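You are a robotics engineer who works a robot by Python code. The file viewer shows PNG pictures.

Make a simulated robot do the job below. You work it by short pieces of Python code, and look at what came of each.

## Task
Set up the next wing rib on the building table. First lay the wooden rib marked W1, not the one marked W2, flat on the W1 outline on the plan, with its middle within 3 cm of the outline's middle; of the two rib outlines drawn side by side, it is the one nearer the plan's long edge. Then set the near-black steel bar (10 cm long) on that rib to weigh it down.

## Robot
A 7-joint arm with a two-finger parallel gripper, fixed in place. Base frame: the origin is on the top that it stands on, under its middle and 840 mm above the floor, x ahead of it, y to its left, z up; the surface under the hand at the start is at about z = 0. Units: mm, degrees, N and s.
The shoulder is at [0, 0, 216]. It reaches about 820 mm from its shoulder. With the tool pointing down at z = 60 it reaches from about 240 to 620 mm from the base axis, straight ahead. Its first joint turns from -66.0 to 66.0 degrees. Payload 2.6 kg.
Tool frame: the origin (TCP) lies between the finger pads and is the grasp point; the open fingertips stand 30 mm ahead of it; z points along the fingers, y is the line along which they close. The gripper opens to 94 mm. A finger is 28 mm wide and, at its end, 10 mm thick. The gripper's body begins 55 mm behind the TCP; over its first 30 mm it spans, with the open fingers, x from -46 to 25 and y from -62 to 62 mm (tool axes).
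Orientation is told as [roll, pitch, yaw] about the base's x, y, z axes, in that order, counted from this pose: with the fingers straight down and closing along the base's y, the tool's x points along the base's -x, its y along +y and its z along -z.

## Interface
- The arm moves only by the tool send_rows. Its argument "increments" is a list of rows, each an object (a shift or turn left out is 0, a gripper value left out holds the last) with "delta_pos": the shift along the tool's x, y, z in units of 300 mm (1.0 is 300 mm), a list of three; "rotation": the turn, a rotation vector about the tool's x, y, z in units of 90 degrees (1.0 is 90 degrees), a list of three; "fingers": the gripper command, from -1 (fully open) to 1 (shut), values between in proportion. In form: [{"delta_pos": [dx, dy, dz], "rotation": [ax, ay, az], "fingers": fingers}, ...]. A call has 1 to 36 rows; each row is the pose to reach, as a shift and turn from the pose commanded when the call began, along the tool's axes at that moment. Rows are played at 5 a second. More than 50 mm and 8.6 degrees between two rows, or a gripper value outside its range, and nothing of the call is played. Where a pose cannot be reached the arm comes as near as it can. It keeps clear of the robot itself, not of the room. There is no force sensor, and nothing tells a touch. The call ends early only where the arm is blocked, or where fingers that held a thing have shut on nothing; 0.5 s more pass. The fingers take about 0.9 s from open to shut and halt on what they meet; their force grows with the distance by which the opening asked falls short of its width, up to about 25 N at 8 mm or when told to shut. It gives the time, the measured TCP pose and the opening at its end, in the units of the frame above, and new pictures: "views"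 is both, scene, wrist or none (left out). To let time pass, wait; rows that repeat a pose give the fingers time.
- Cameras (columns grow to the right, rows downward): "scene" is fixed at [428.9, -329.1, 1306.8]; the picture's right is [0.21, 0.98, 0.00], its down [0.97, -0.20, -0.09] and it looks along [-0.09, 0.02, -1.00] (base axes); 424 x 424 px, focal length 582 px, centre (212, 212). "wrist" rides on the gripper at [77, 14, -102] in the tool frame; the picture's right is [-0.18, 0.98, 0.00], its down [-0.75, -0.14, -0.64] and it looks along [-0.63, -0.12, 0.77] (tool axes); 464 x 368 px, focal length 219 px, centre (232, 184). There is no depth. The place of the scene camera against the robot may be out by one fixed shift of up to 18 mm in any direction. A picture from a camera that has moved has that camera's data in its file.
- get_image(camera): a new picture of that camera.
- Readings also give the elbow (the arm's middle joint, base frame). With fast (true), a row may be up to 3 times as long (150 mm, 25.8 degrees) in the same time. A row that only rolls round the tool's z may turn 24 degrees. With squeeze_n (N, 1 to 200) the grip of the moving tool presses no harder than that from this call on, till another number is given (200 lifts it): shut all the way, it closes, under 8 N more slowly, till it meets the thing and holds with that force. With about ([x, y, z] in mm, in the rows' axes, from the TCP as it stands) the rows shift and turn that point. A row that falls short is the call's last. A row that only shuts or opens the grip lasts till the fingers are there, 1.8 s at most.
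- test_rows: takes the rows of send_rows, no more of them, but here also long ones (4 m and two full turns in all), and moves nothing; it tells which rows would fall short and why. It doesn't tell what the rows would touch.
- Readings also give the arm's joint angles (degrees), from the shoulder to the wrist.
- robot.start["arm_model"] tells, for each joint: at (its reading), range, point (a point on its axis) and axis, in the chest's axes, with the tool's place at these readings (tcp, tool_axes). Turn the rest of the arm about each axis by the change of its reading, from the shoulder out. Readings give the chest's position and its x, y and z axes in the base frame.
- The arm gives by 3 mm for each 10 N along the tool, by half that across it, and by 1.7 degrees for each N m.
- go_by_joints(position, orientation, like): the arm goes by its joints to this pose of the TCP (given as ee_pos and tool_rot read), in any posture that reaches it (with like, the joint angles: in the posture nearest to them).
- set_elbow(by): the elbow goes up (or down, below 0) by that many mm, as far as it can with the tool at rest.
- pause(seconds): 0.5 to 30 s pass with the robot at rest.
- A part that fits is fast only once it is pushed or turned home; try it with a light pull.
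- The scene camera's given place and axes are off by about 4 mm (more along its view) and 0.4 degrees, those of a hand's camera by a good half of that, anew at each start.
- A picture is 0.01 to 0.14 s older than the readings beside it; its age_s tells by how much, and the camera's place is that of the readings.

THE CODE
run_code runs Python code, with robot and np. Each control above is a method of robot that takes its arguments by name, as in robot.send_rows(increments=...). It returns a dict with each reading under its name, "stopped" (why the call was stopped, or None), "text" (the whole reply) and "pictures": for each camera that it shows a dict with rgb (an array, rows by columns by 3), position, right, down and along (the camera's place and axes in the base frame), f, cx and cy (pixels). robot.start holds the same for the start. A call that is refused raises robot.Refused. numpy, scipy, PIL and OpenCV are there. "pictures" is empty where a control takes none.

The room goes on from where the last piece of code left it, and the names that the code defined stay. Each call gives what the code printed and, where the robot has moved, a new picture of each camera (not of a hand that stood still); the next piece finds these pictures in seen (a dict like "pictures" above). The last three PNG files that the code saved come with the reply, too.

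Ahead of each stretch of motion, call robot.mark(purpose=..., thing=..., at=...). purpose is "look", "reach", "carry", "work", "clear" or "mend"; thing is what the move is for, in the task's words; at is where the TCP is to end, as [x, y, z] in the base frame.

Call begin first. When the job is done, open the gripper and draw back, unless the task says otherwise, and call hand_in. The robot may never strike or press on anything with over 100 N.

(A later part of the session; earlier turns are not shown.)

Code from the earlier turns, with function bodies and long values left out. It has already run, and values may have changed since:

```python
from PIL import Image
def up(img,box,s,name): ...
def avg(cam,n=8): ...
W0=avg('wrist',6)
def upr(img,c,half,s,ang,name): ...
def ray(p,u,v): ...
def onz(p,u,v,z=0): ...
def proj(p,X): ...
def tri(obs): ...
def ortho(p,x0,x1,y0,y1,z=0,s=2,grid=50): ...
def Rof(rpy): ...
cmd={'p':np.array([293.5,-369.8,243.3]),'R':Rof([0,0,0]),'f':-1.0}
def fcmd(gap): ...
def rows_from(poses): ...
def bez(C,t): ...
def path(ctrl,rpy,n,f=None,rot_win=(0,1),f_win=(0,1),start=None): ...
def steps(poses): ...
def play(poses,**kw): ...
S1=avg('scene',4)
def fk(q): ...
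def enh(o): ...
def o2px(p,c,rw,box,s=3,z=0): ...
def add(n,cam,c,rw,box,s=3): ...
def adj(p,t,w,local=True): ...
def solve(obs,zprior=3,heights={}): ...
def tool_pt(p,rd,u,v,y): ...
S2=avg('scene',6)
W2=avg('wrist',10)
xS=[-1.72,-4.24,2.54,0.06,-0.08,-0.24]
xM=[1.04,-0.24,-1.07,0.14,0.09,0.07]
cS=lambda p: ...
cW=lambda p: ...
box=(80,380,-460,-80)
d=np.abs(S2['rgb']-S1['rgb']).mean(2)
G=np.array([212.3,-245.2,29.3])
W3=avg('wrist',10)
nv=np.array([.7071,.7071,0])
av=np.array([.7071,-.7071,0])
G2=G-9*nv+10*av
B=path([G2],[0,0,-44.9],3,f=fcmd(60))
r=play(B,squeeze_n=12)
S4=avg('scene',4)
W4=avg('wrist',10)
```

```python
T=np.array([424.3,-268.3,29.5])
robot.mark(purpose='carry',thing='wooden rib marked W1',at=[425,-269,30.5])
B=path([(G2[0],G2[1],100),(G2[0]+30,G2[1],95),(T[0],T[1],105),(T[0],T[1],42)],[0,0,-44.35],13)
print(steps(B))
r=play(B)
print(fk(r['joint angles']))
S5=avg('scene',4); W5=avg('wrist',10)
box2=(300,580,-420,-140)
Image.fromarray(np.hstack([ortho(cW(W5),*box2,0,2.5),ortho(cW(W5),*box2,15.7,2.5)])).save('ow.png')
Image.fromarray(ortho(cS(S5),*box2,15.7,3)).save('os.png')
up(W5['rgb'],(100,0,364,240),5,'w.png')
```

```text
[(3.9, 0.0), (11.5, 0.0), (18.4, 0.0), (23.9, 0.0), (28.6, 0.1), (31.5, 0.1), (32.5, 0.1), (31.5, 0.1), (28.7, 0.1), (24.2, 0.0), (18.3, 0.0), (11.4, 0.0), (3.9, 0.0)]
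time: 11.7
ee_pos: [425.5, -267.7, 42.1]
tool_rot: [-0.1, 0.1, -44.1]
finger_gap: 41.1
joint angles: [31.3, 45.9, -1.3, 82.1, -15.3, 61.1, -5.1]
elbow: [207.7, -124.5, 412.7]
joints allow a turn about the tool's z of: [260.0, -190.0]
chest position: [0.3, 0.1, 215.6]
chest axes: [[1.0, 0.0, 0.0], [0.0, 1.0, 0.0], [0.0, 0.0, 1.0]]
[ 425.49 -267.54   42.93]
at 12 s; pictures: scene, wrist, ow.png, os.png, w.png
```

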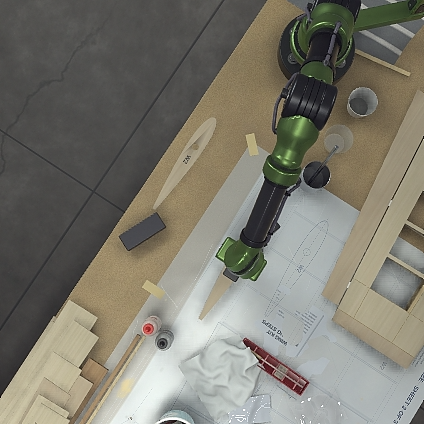

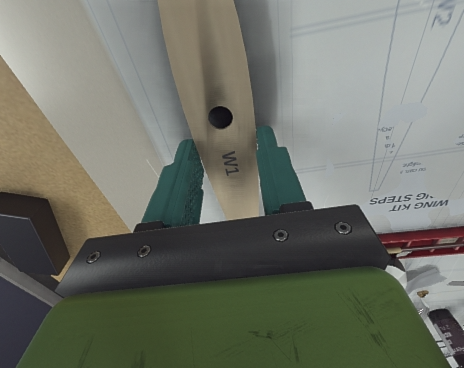

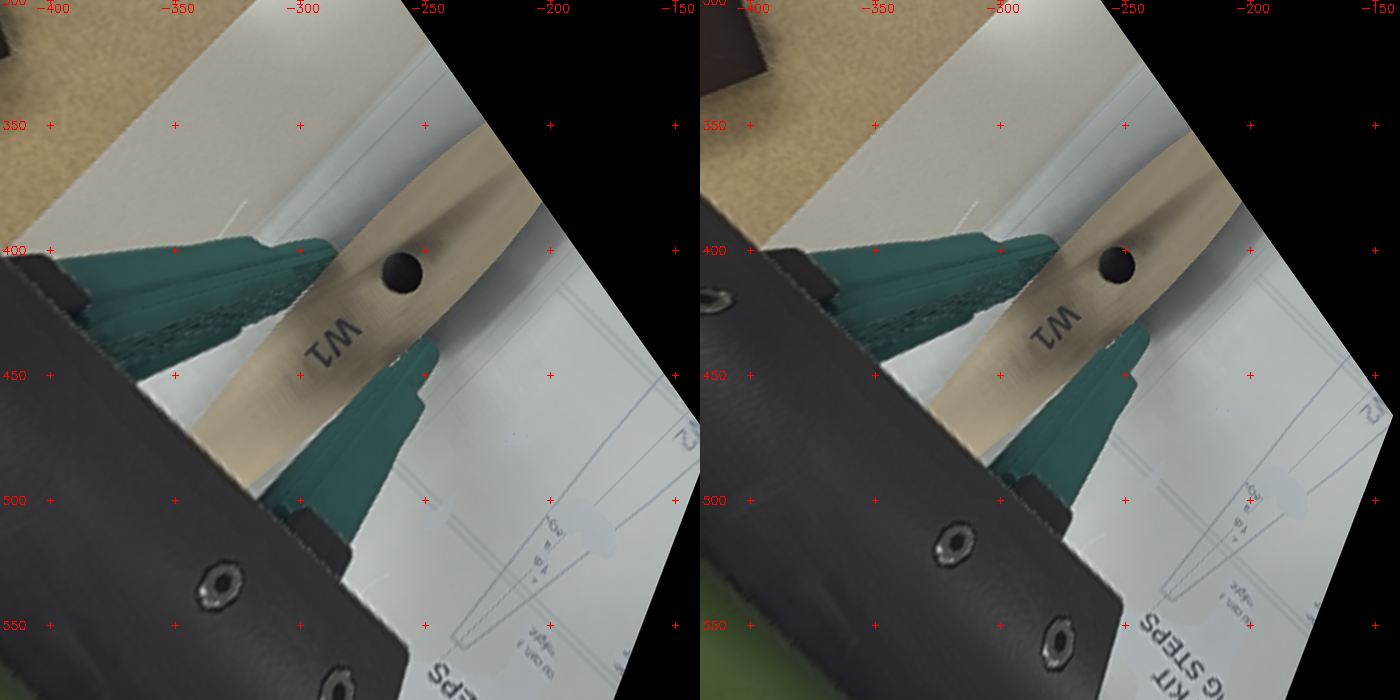

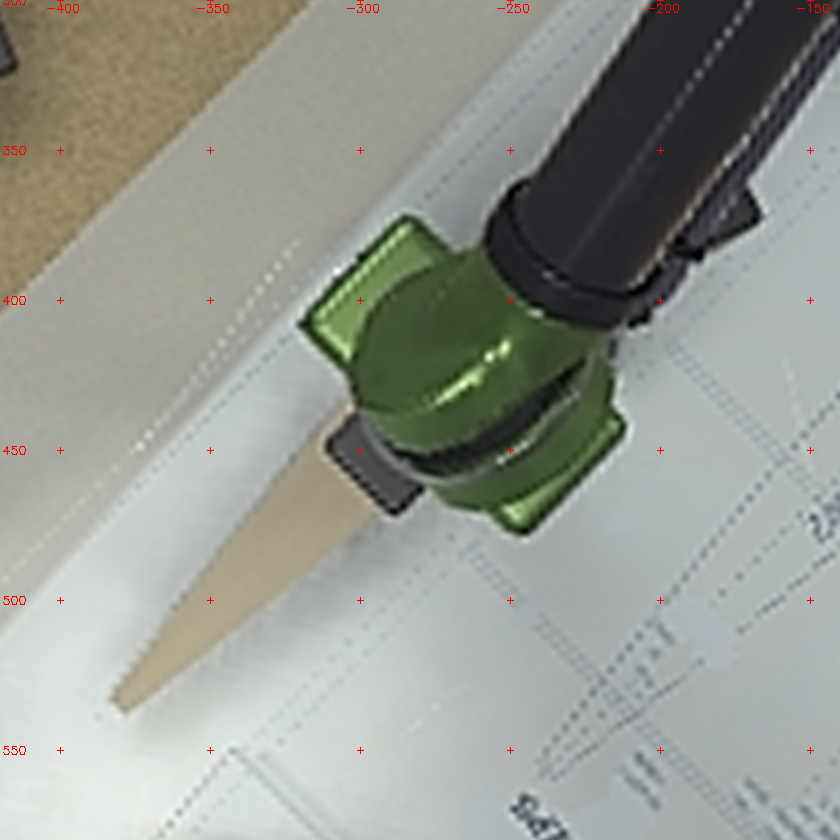

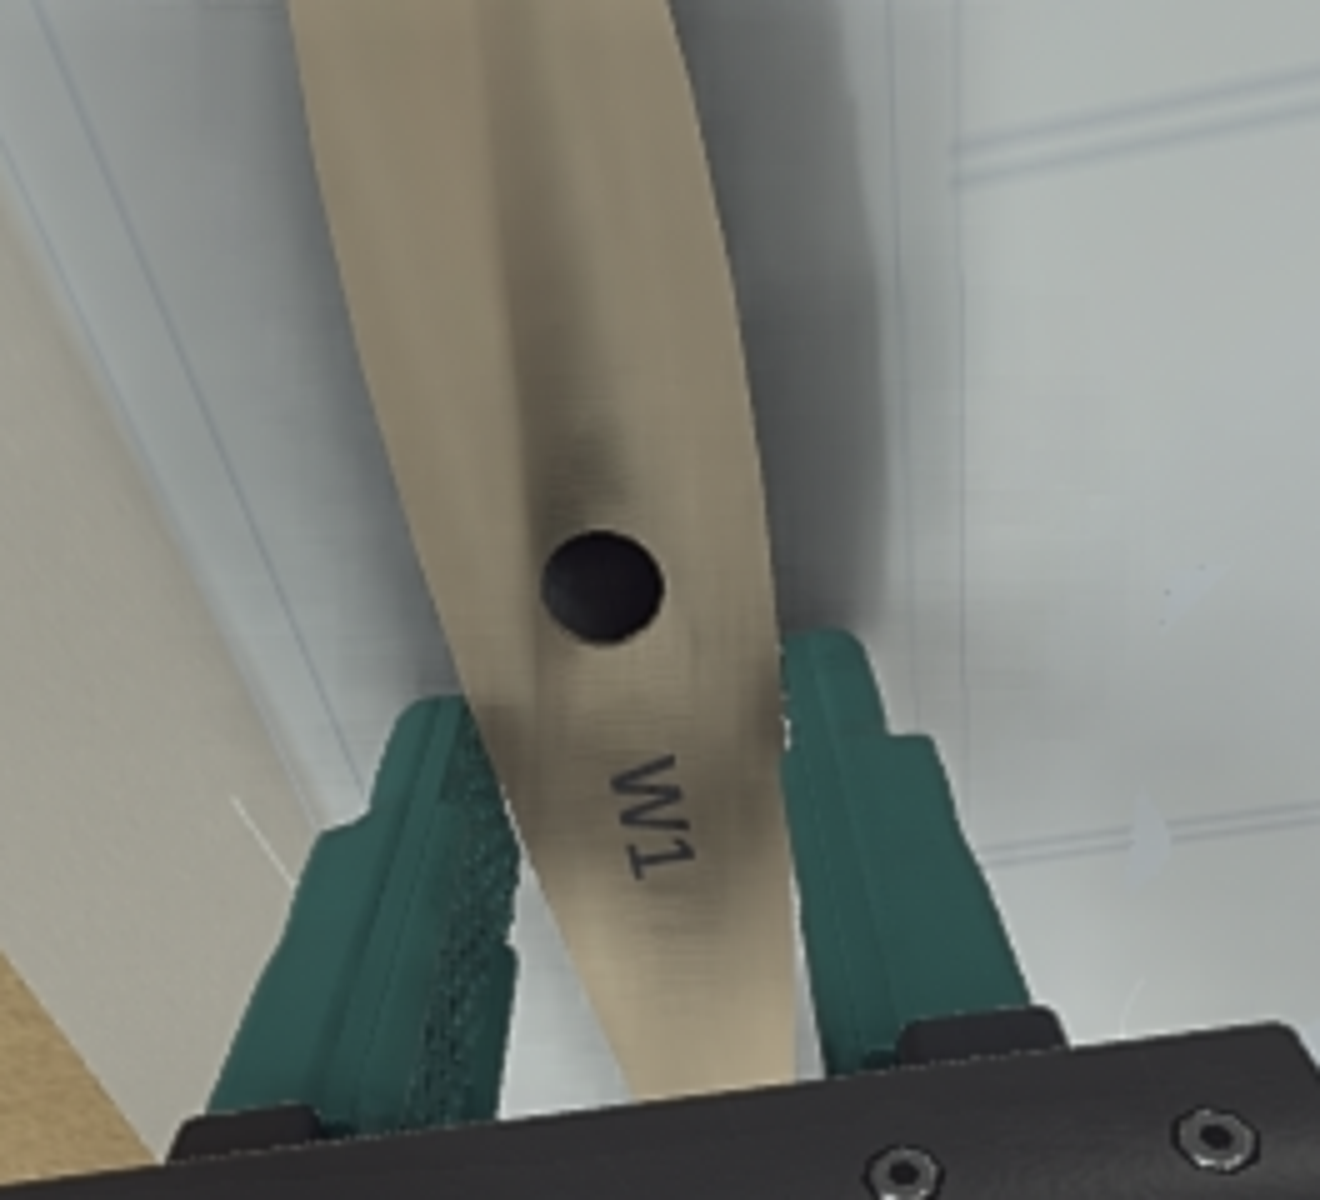

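```python
T=np.array([423.8,-268.1,29.8])
B=path([T],[0,0,-44.35],3)
r=play(B)
robot.mark(purpose='clear',thing='wooden rib marked W1',at=[425,-268,30.5])
r=play([(cmd['p'],cmd['R'],fcmd(72))])
print(fk(r['joint angles']))
S6=avg('scene',6); W6=avg('wrist',8)
up(S6['rgb'],(112,202,172,258),16,'s.png')
up(W6['rgb'],(0,0,464,368),3,'w.png')
Image.fromarray(ortho(cW(W6),*box2,0,3)).save('ow.png')
```

```text
time: 12.6
ee_pos: [423.5, -269.4, 30.8]
tool_rot: [-0.1, 0.1, -44.1]
finger_gap: 41.1
joint angles: [31.5, 47.2, -1.3, 82.4, -14.8, 59.2, -4.7]
elbow: [211.3, -127.2, 406.2]
joints allow a turn about the tool's z of: [260.0, -190.0]
chest position: [0.3, 0.1, 215.6]
chest axes: [[1.0, 0.0, 0.0], [0.0, 1.0, 0.0], [0.0, 0.0, 1.0]]
time: 13.6
ee_pos: [423.4, -269.4, 30.7]
tool_rot: [-0.1, 0.1, -44.1]
finger_gap: 72.1
joint angles: [31.5, 47.2, -1.3, 82.4, -14.7, 59.2, -4.7]
elbow: [211.3, -127.2, 406.2]
joints allow a turn about the tool's z of: [260.0, -190.0]
chest position: [0.3, 0.1, 215.6]
chest axes: [[1.0, 0.0, 0.0], [0.0, 1.0, 0.0], [0.0, 0.0, 1.0]]
[ 424.06 -268.85   30.16]
at 14 s; pictures: scene, wrist, s.png, w.png, ow.png
```

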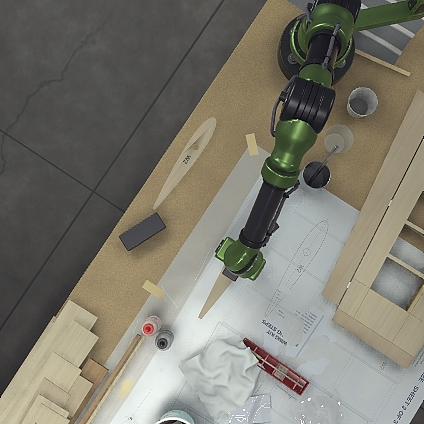

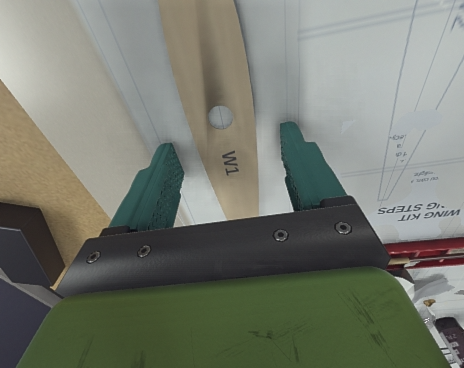

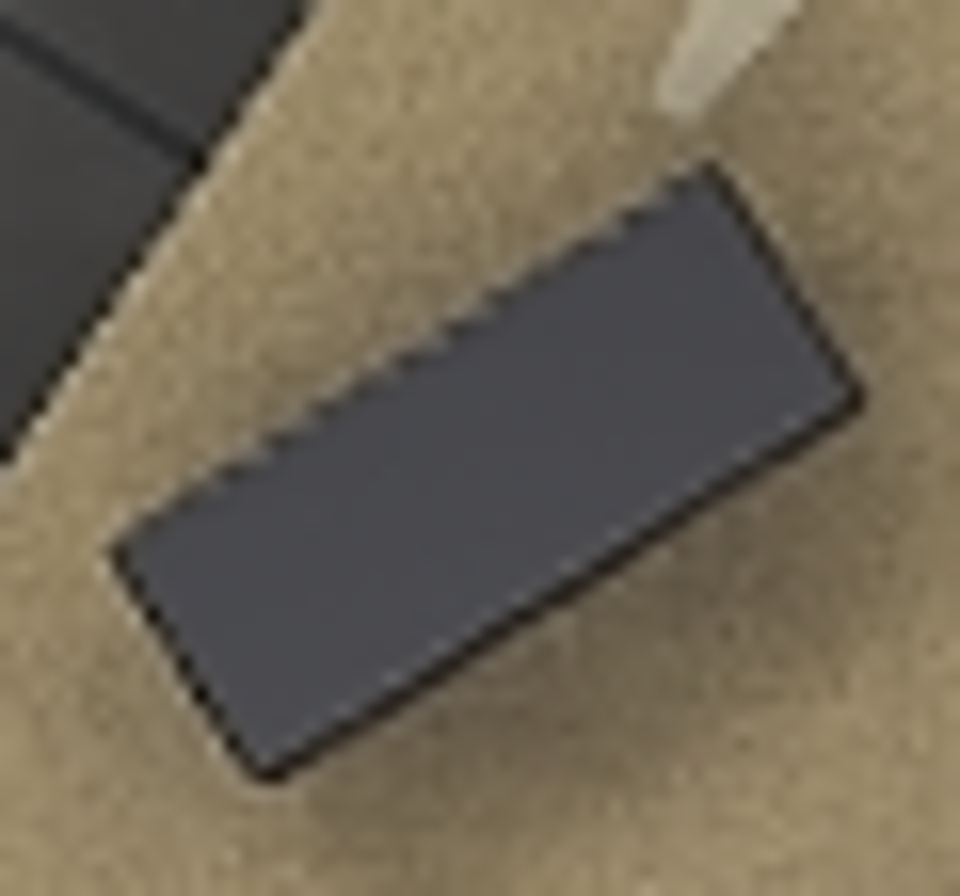

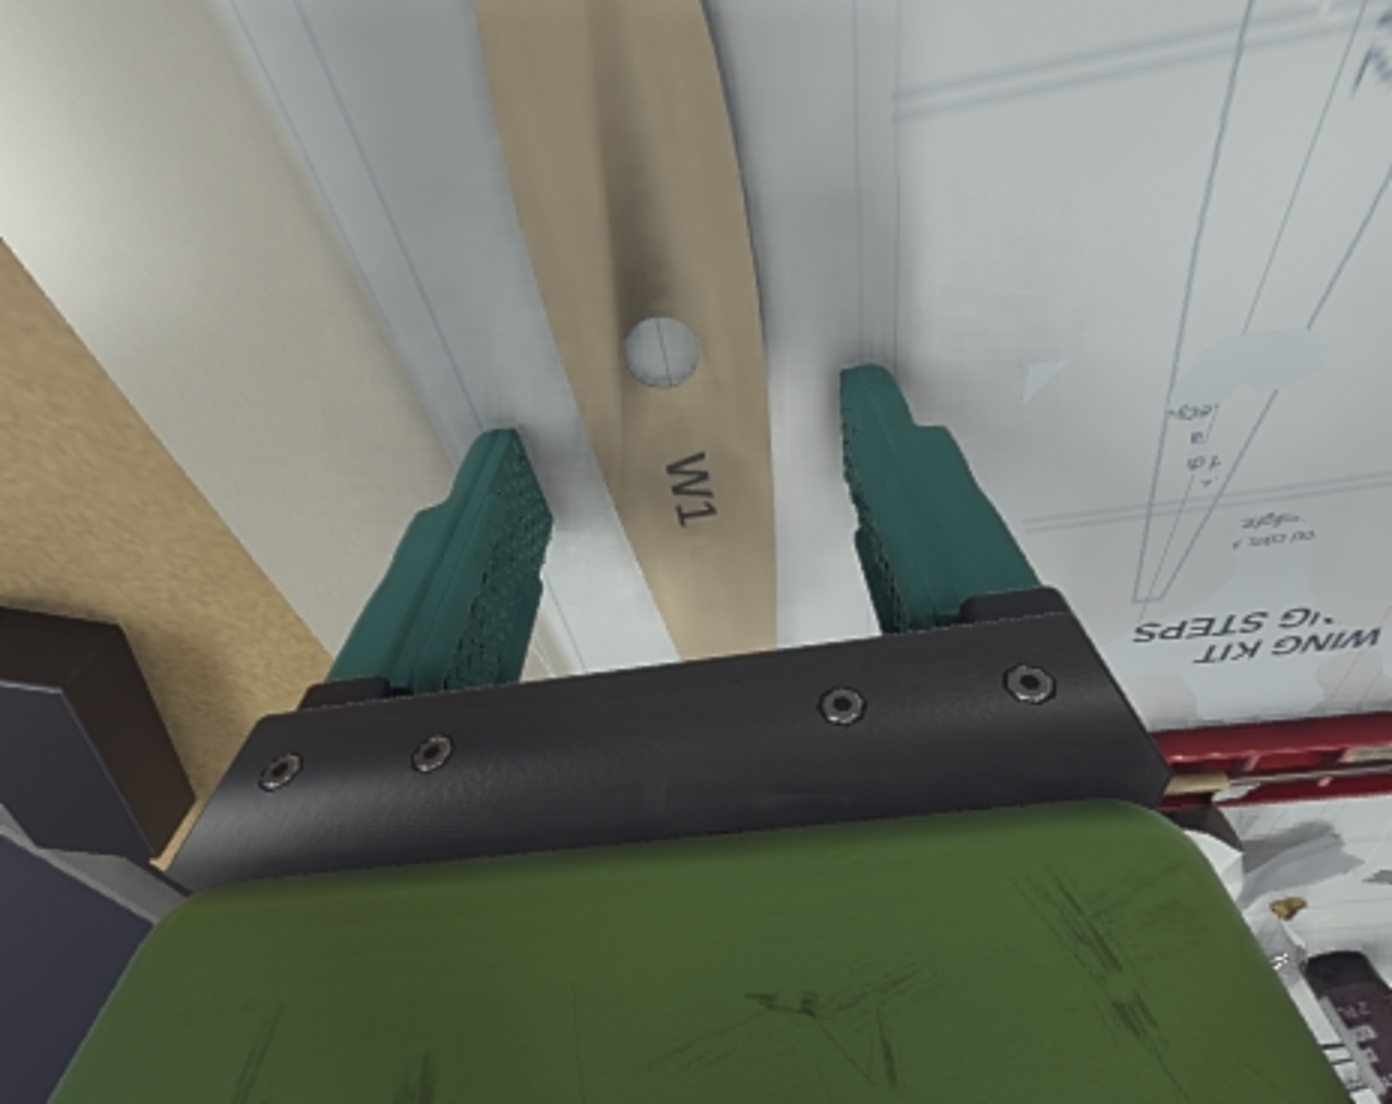

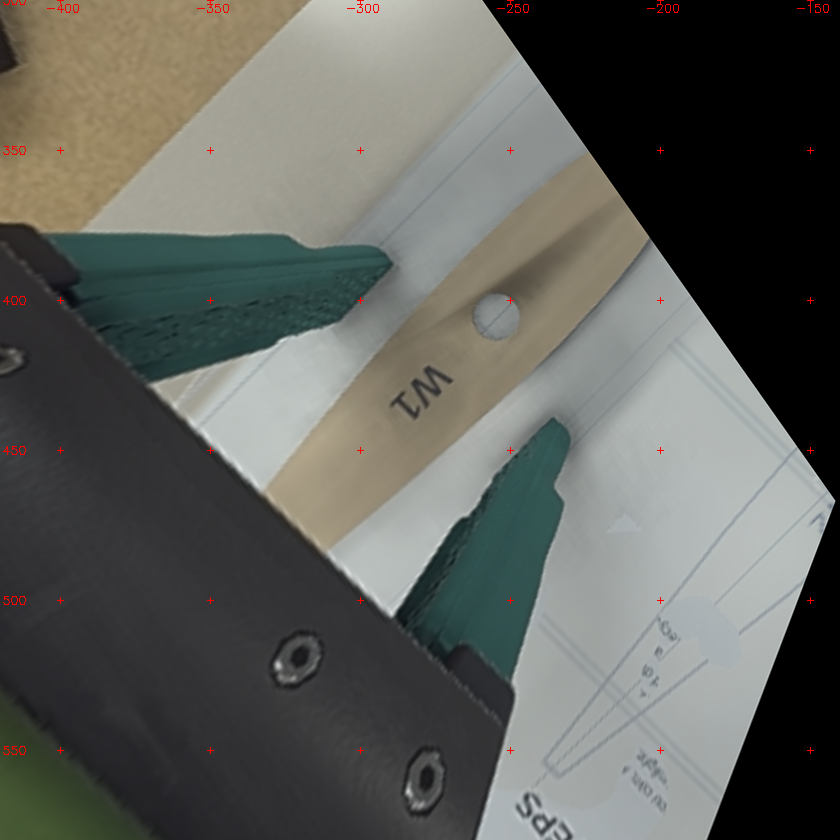

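```python
sc=lambda a,b:(cS(S6),112+a/16,202+b/16); w0=lambda a,b:(cW(W0),130+a/6,b/6); w6=lambda a,b:(cW(W6),a/3,b/3)
cs=[tri([sc(103,548),w0(54,698)]),tri([sc(260,788),w0(160,816)]),tri([sc(850,398),w0(452,624),w6(60,688)]),tri([sc(697,160),w0(350,482)])]
for c in cs: print(c)
print('bottom',tri([w0(463,594),w6(123,626)]))
for h in (25,30):
    Q=np.array([onz(*o,h) for o in (sc(103,548),sc(260,788),sc(850,398),sc(697,160))]); Q2=np.array([onz(*o,h) for o in (w0(54,698),w0(160,816),w0(452,624),w0(350,482))])
    for q in (Q,Q2):
        d=(q[0]+q[1]-q[2]-q[3])/2; print(h,q.mean(0),np.linalg.norm(d),np.linalg.norm((q[0]+q[3]-q[1]-q[2])/2),np.degrees(np.arctan2(d[1],d[0])))
```

```text
(array([ 322.57, -519.51,   23.39]), [1.2, 1.2])
(array([ 358.75, -505.05,   24.4 ]), [0.3, 0.3])
(array([ 322.48, -414.79,   23.05]), [1.0, 1.2, 0.9])
(array([ 286.51, -428.87,   26.95]), [1.0, 1.0])
bottom (array([ 323.51, -413.27,    0.66]), [0.6, 0.6])
25 [ 322.2  -467.74   25.  ] 96.92003625901052 39.37823752810234 -68.11375687879509
25 [ 322.9  -466.13   25.  ] 96.73081336417991 38.37152637871167 -68.4348561788989
30 [ 322.6 -467.2   30. ] 96.54133763175955 39.22437373408143 -68.11375687879504
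30 [ 321.24 -464.4    30.  ] 95.22721591256325 37.775073942604685 -68.43485617889888
at 14 s; pictures: none, as the robot has not moved
```

```python
Bc=np.array([322.3,-466.5,35.])
B=path([(T[0],T[1],115),(T[0]-15,T[1]-30,120),(Bc[0],Bc[1],135),(Bc[0],Bc[1],72)],[0,0,-68.3],12,f=fcmd(80),rot_win=(0.12,0.97),f_win=(0.2,0.6))
print(steps(B))
t=robot.test_rows(increments=rows_from(B+[(Bc,B[-1][1],None)]))['text'];print(t)
assert 'every row' in t
robot.mark(purpose='reach',thing='near-black steel bar',at=[322,-467,35])
r=play(B)
S7=avg('scene',6); W7=avg('wrist',10)
box3=(220,420,-570,-370)
Image.fromarray(ortho(cW(W7),*box3,25,4)).save('ow.png')
Image.fromarray(ortho(cS(S7),*box2,2,3)).save('os.png')
up(W7['rgb'],(100,0,364,240),5,'w.png')
```

```text
[(5.0, 0.0), (14.6, 0.0), (23.2, 0.7), (29.9, 2.9), (35.1, 3.4), (37.9, 3.6), (37.9, 3.6), (35.3, 3.4), (30.3, 2.9), (23.1, 2.2), (14.5, 1.0), (5.0, 0.0)]
every row is in reach
time: 16.4
ee_pos: [322.5, -467.0, 72.0]
tool_rot: [-0.1, 0.3, -68.3]
finger_gap: 81.0
joint angles: [51.1, 56.0, -9.0, 57.2, -14.7, 79.9, -13.8]
elbow: [168.3, -214.3, 365.7]
joints allow a turn about the tool's z of: [250.0, -170.0]
chest position: [0.3, 0.1, 215.6]
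chest axes: [[1.0, 0.0, 0.0], [0.0, 1.0, 0.0], [0.0, 0.0, 1.0]]
at 16 s; pictures: scene, wrist, ow.png, os.png, w.png
```

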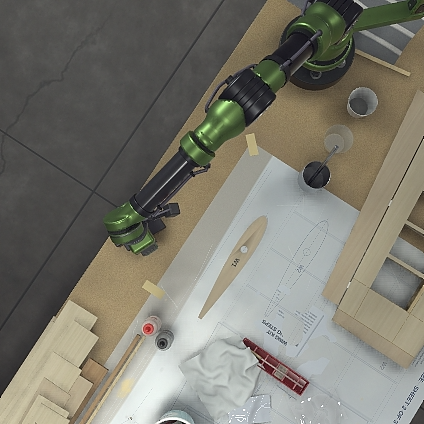

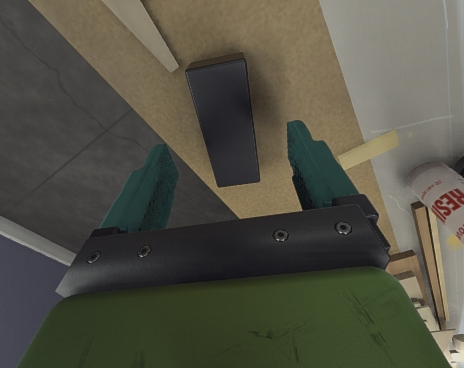

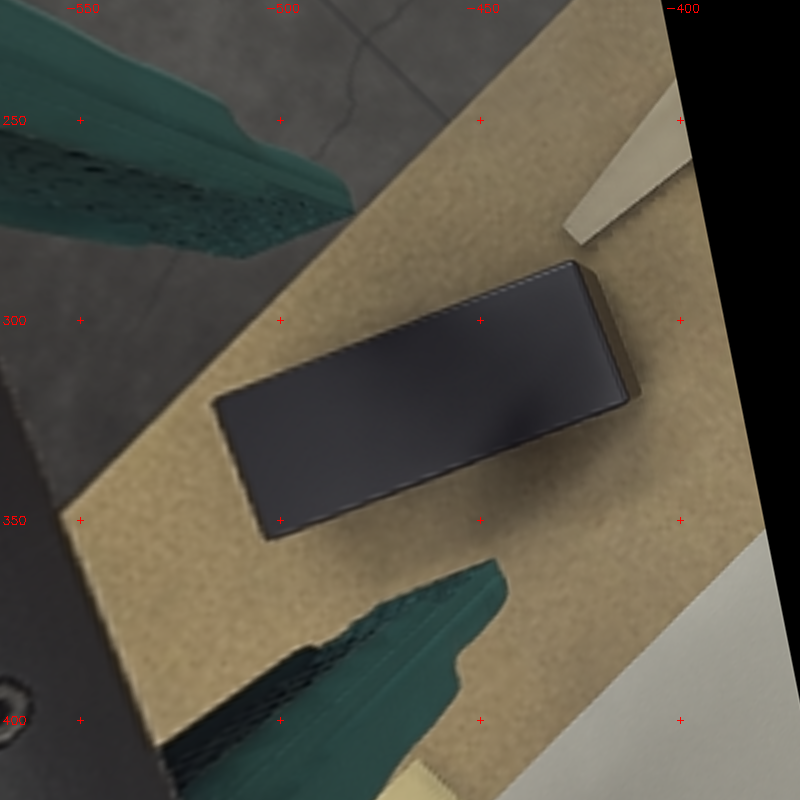

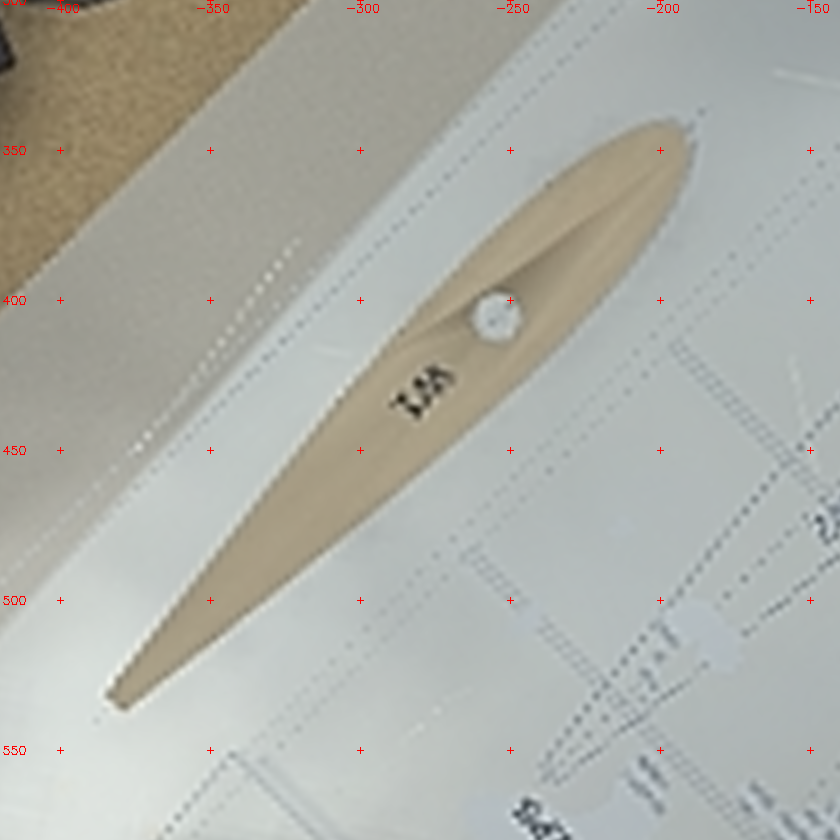

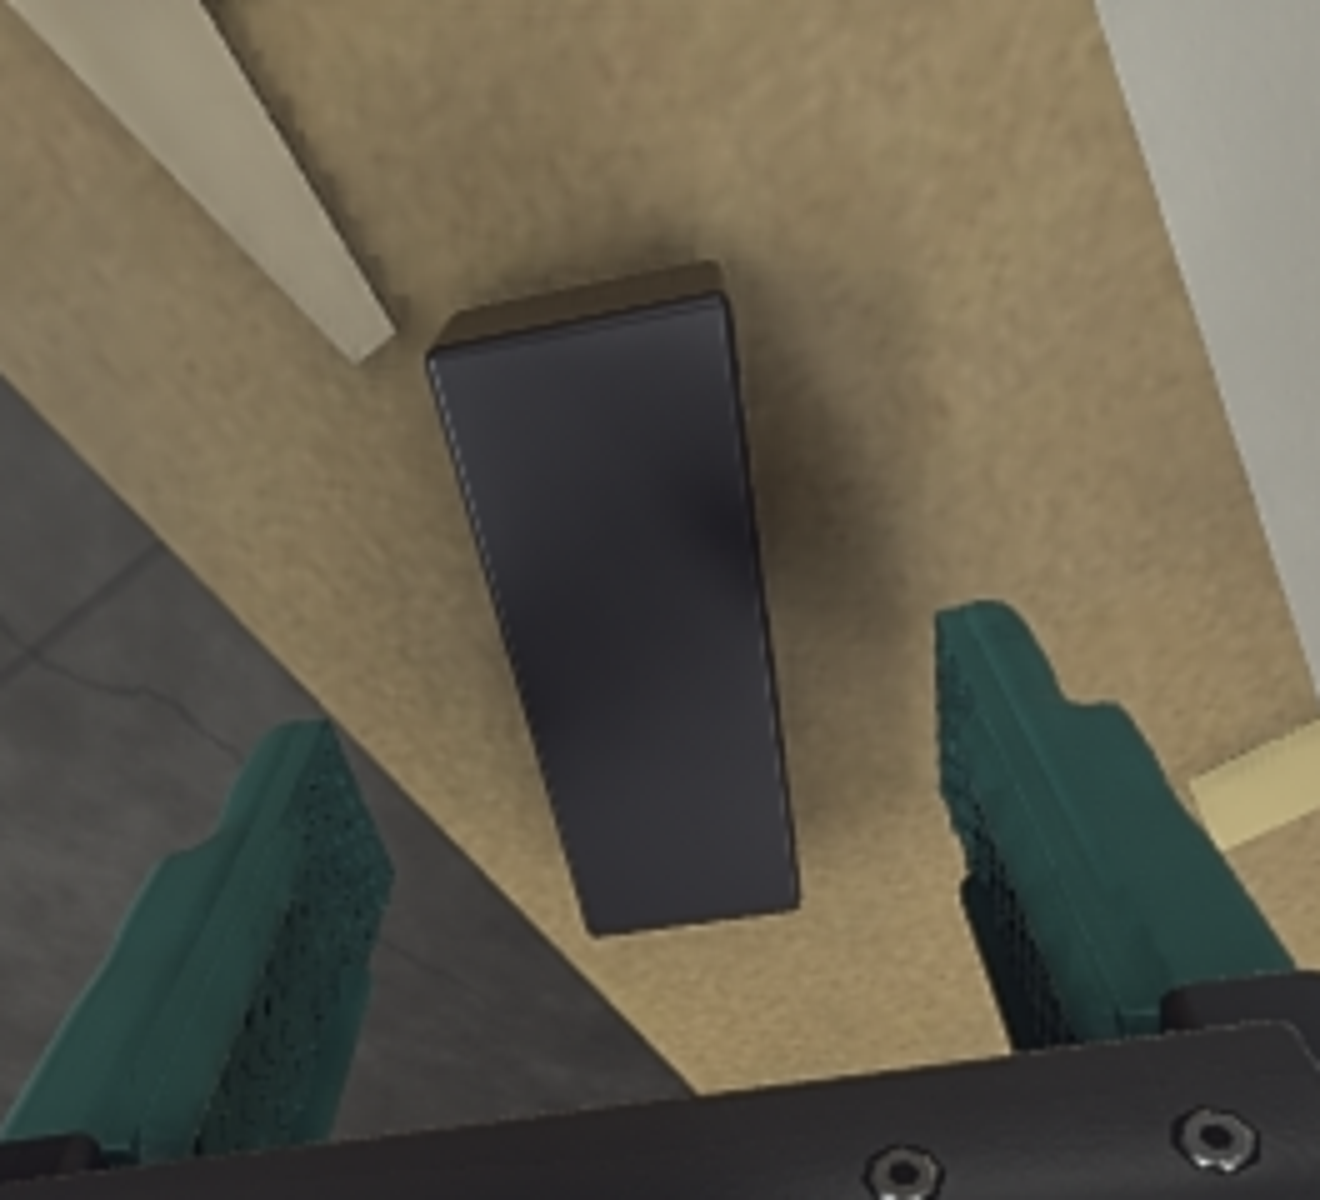

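```python
Bc=np.array([321.7,-465.9,34.])
r=play(path([Bc],[0,0,-68.7],4))
W8=avg('wrist',8)
Image.fromarray(np.hstack([ortho(cW(W8),*box3,23,3),ortho(cW(W8),*box3,4,3)])).save('ow.png')
up(W8['rgb'],(100,0,364,240),5,'w.png')
```

```text
time: 17.7
ee_pos: [322.5, -466.5, 33.9]
tool_rot: [-0.1, 0.2, -68.5]
finger_gap: 81.0
joint angles: [51.2, 59.1, -8.6, 58.7, -12.5, 74.2, -11.5]
elbow: [172.8, -221.9, 350.4]
joints allow a turn about the tool's z of: [220.0, -170.0]
chest position: [0.3, 0.1, 215.6]
chest axes: [[1.0, 0.0, 0.0], [0.0, 1.0, 0.0], [0.0, 0.0, 1.0]]
at 18 s; pictures: scene, wrist, ow.png, w.png
```

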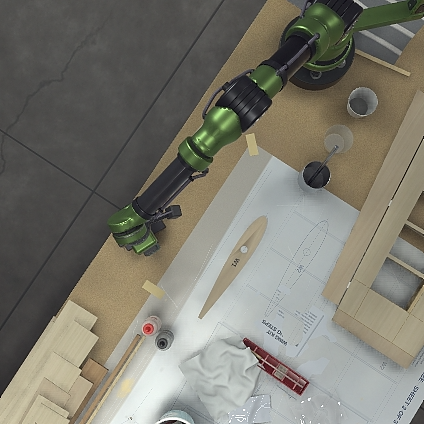

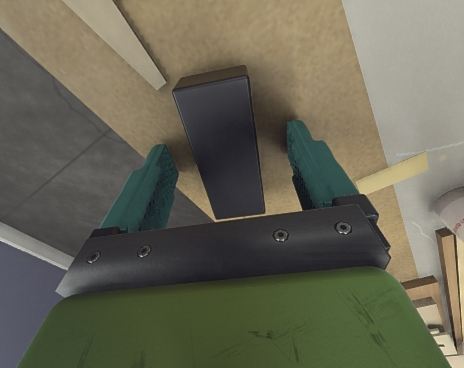

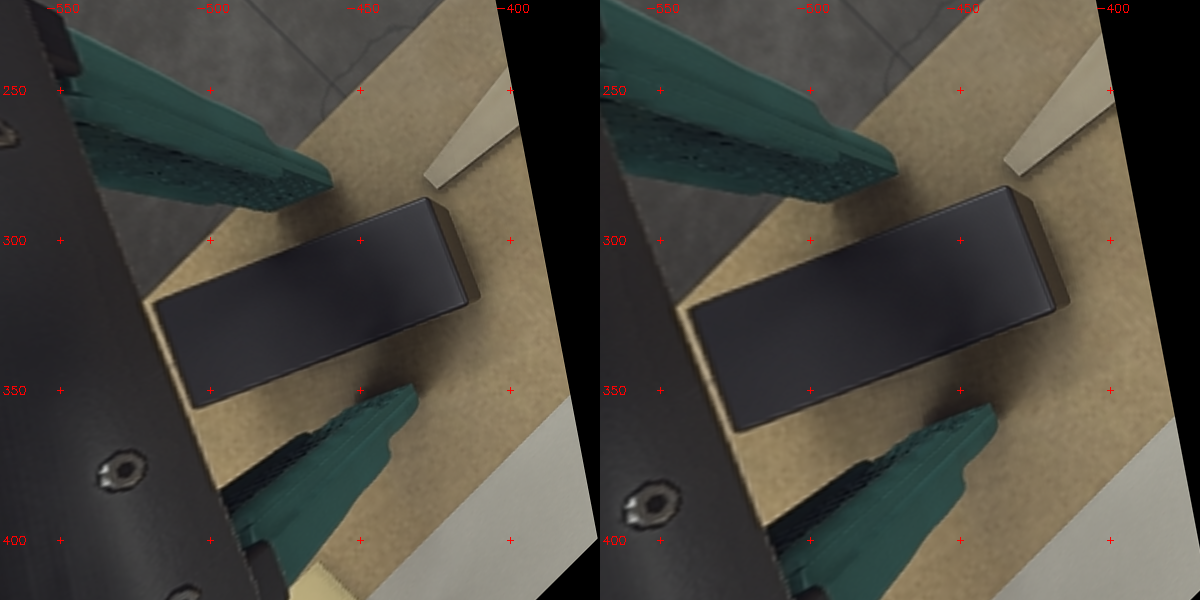

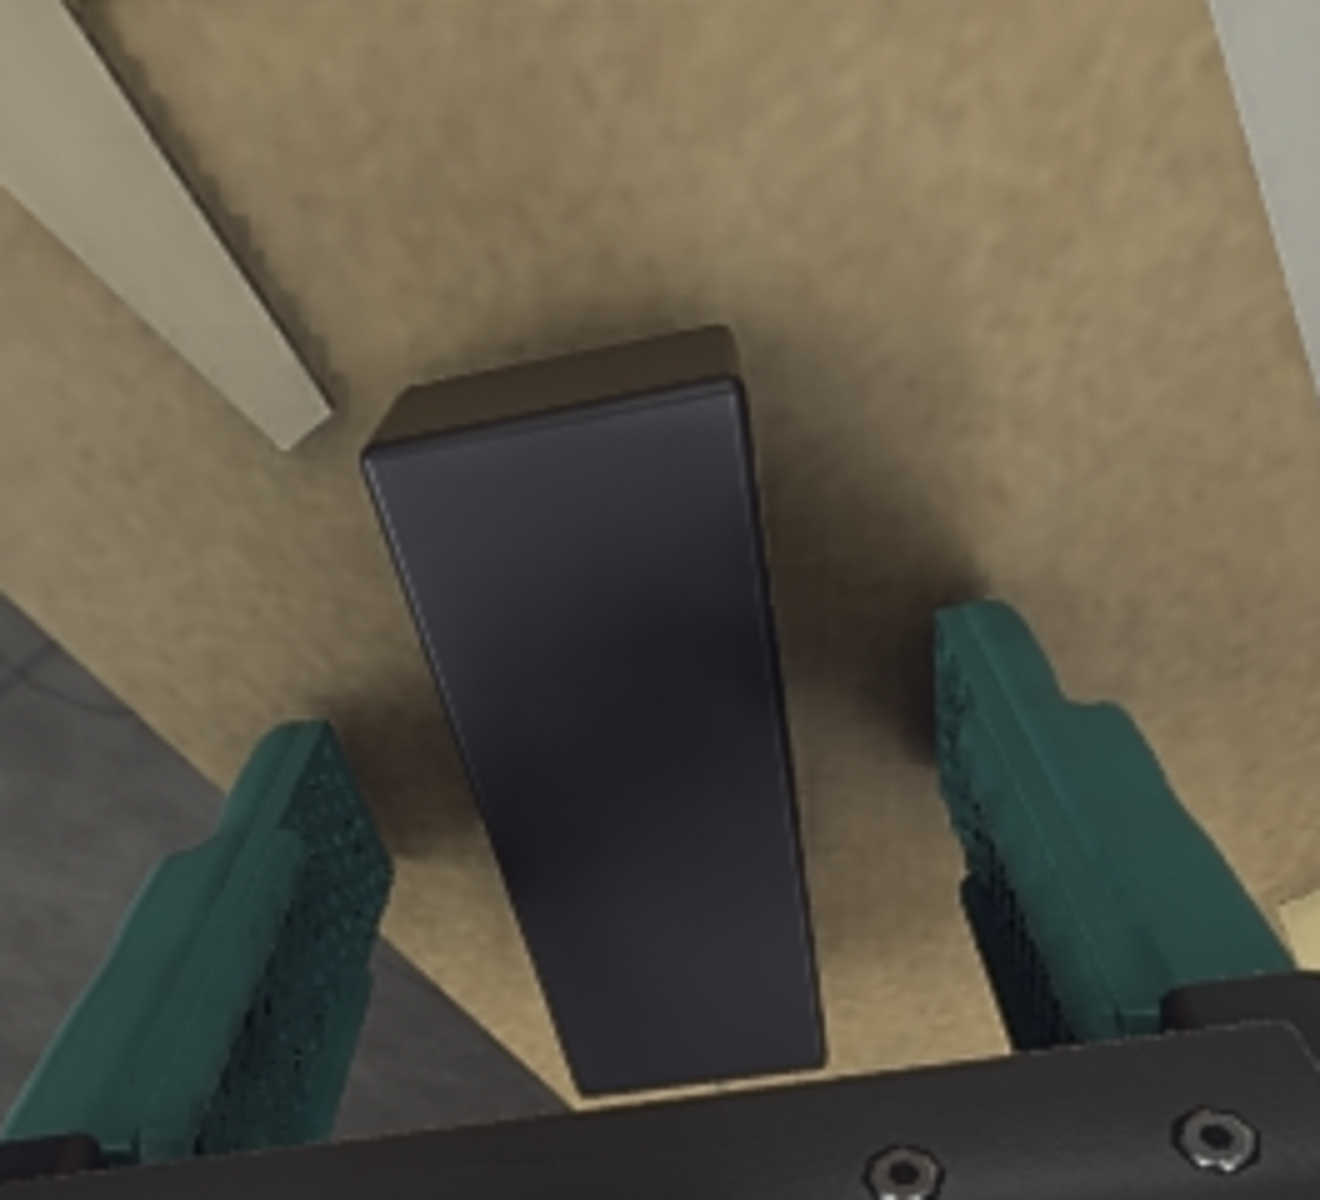

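```python
r=play([(cmd['p'],cmd['R'],1.0)],squeeze_n=200)
rB=r
W9=avg('wrist',6)
assert 33<r['finger_gap']<43
P2=np.array([431.2,-280.2,36.8])
robot.mark(purpose='carry',thing='near-black steel bar',at=[431,-280,37])
B=path([(Bc[0],Bc[1],110),(Bc[0]+12,Bc[1]+20,95),(P2[0],P2[1],115),(P2[0],P2[1],54)],[0,0,-44.5],15,rot_win=(0.1,0.92))
print(steps(B))
r=play(B)
S10=avg('scene',4); W10=avg('wrist',8)
Image.fromarray(np.hstack([ortho(cW(W10),*box2,3,2.5),ortho(cW(W10),*box2,23+r['ee_pos'][2]-34,2.5)])).save('ow.png')
Image.fromarray(ortho(cS(S10),*box2,2,3)).save('os.png')
up(np.hstack([W9['rgb'][:240,130:330],W10['rgb'][:240,130:330]]),(0,0,400,240),4,'w.png')
```

```text
time: 18.6
ee_pos: [322.6, -466.3, 33.4]
tool_rot: [0.0, 0.2, -68.5]
finger_gap: 39.9
joint angles: [51.1, 59.1, -8.5, 58.8, -12.4, 74.0, -11.4]
elbow: [172.8, -221.9, 350.4]
joints allow a turn about the tool's z of: [220.0, -170.0]
chest position: [0.3, 0.1, 215.6]
chest axes: [[1.0, 0.0, 0.0], [0.0, 1.0, 0.0], [0.0, 0.0, 1.0]]
[(3.0, 0.0), (8.8, 0.0), (14.2, 0.0), (18.9, 1.9), (22.8, 2.5), (26.0, 2.8), (27.9, 3.0), (28.5, 3.1), (27.9, 3.0), (26.1, 2.8), (23.1, 2.5), (19.0, 2.1), (14.1, 0.5), (8.8, 0.0), (3.0, 0.0)]
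time: 22.0
ee_pos: [431.9, -279.0, 53.7]
tool_rot: [0.1, 0.2, -44.8]
finger_gap: 39.9
joint angles: [30.8, 46.9, -3.4, 77.9, -14.7, 65.1, -7.7]
elbow: [211.5, -126.1, 408.6]
joints allow a turn about the tool's z of: [260.0, -190.0]
chest position: [0.3, 0.1, 215.6]
chest axes: [[1.0, 0.0, -0.0001], [0.0, 1.0, 0.0001], [0.0001, -0.0001, 1.0]]
at 22 s; pictures: scene, wrist, ow.png, os.png, w.png
```

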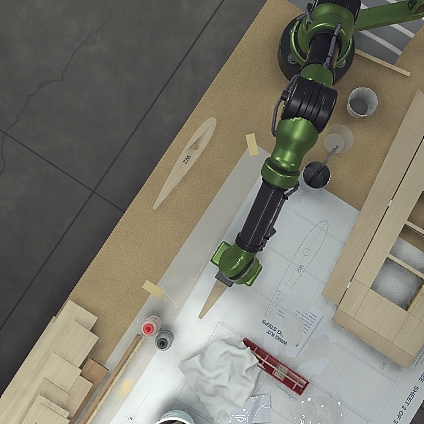

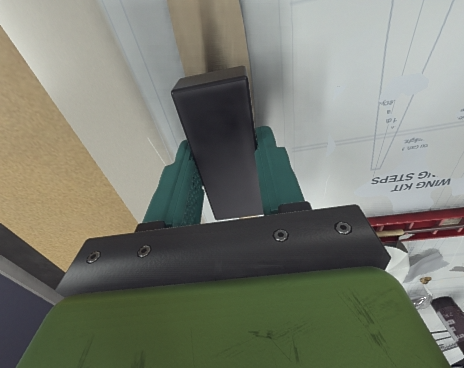

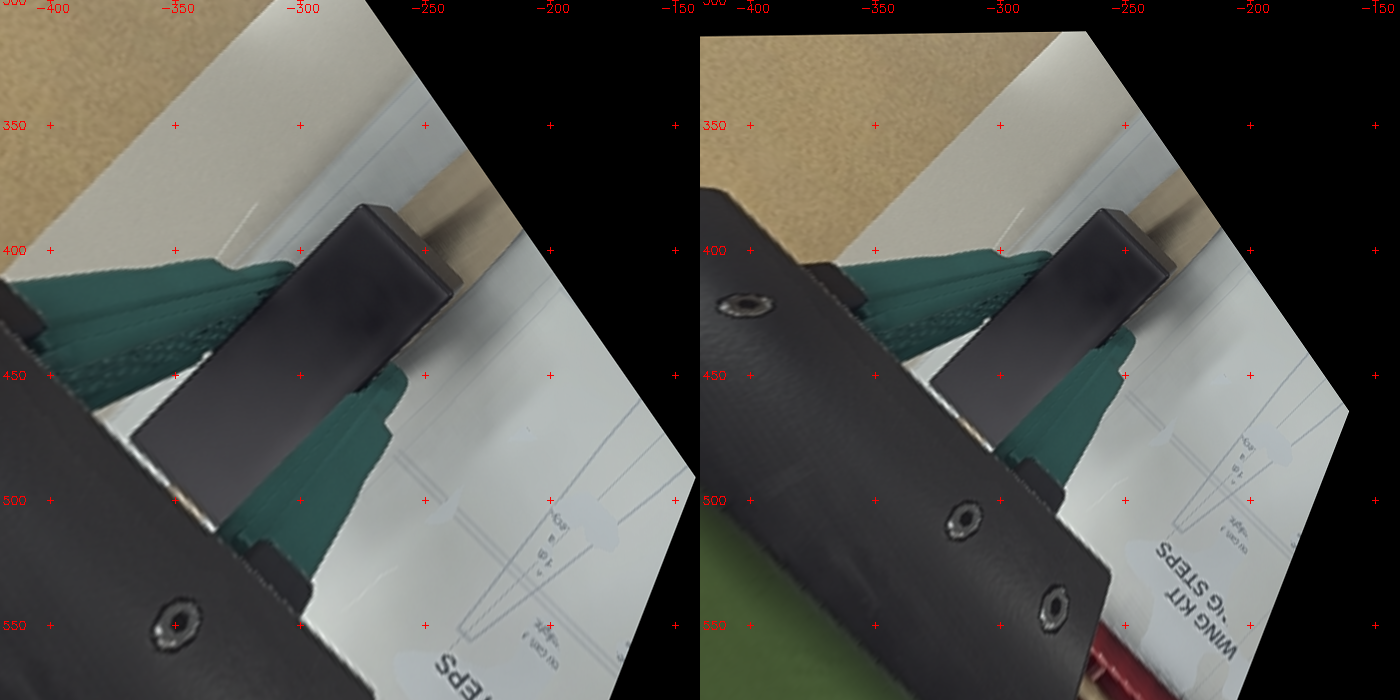

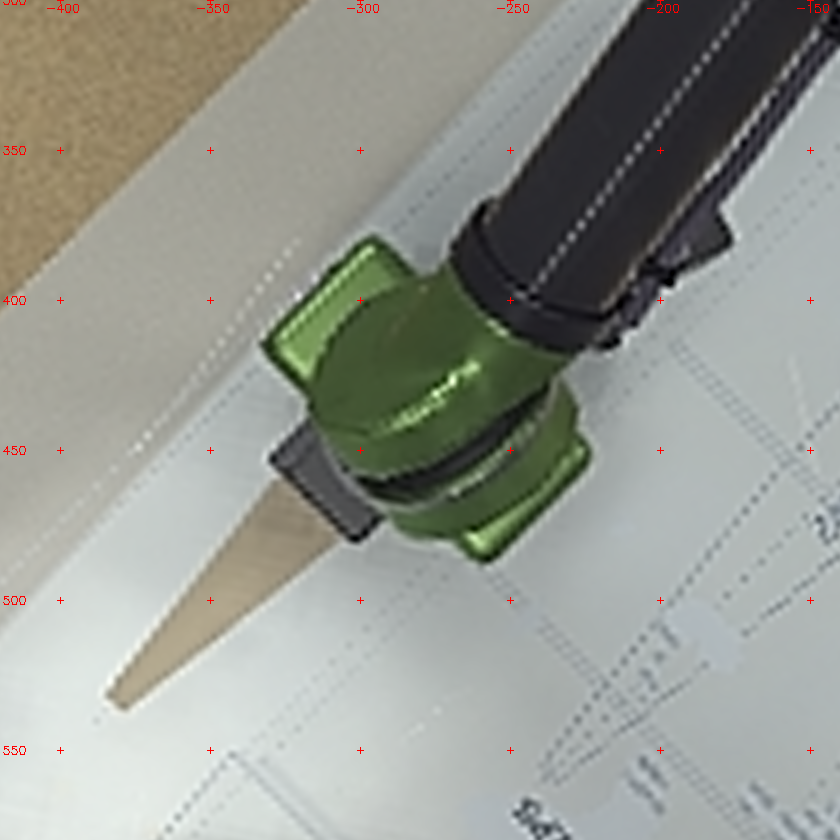

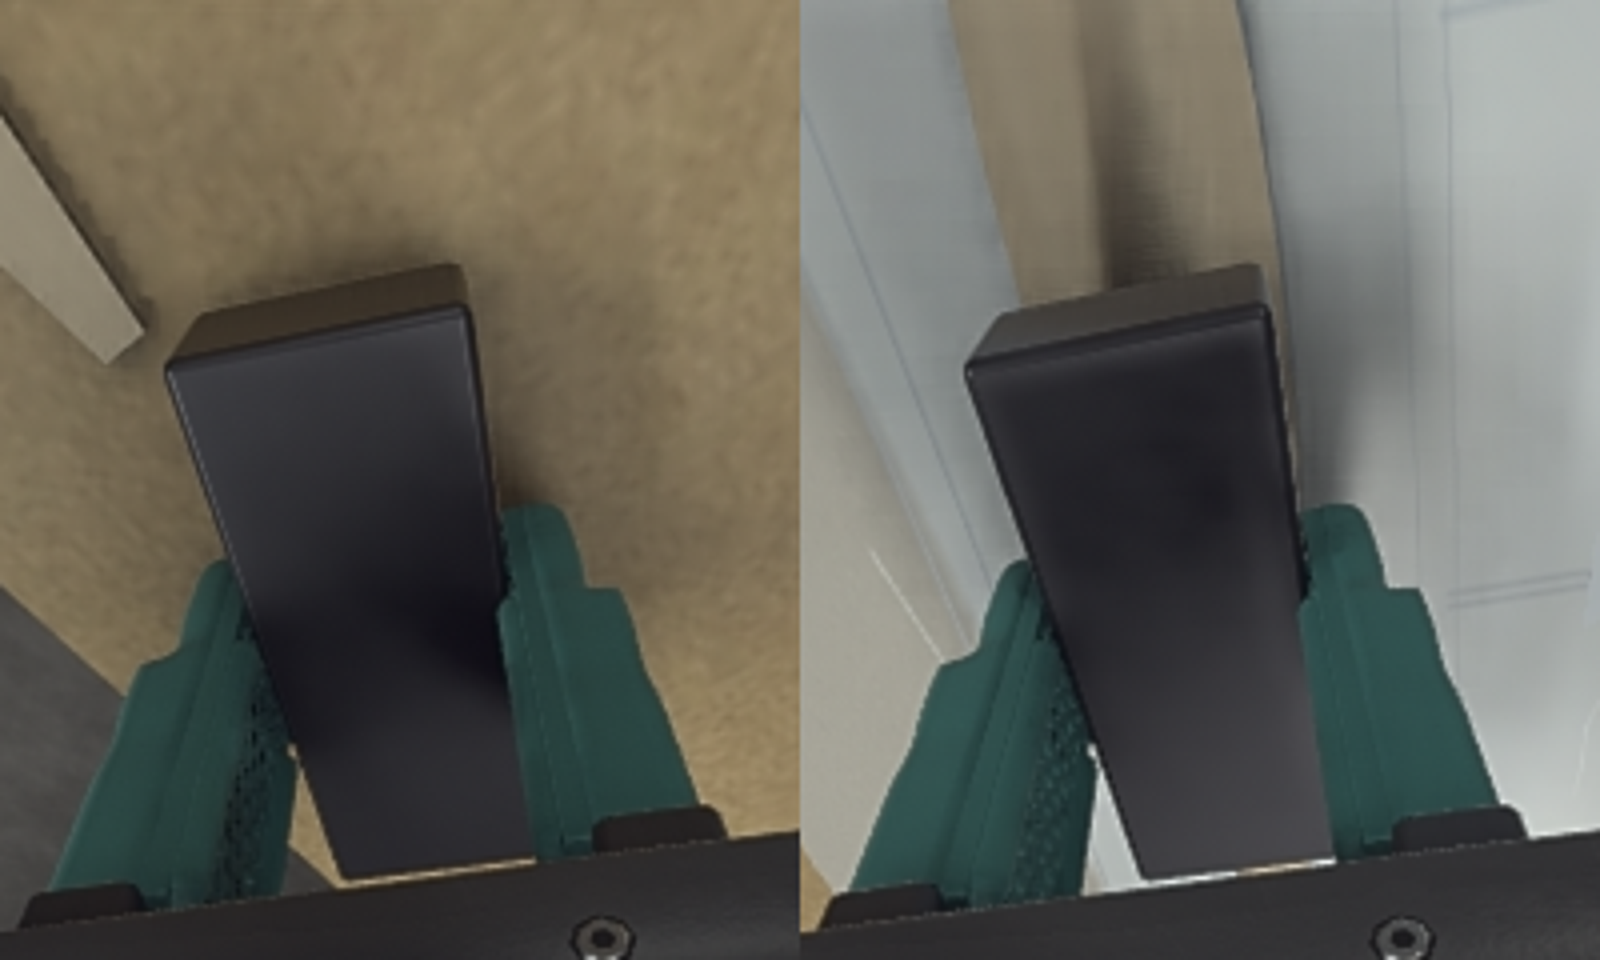

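```python
P2=np.array([431.0,-280.4,36.0])
r=play(path([P2],[0,0,-44.4],5))
W11=avg('wrist',8)
up(np.hstack([W10['rgb'][:240,130:330],W11['rgb'][:240,130:330]]),(0,0,400,240),4,'w.png')
print(fk(r['joint angles']),fk(rB['joint angles']))
```

```text
time: 23.4
ee_pos: [431.1, -281.4, 36.2]
tool_rot: [0.0, 0.2, -44.4]
finger_gap: 39.9
joint angles: [32.3, 48.6, -1.3, 78.3, -15.6, 62.3, -6.5]
elbow: [210.2, -134.7, 399.8]
joints allow a turn about the tool's z of: [260.0, -190.0]
chest position: [0.3, 0.1, 215.6]
chest axes: [[1.0, 0.0, -0.0001], [0.0, 1.0, 0.0001], [0.0001, -0.0001, 1.0]]
[ 431.45 -281.43   36.37] [ 322.99 -465.44   33.55]
at 23 s; pictures: scene, wrist, w.png
```

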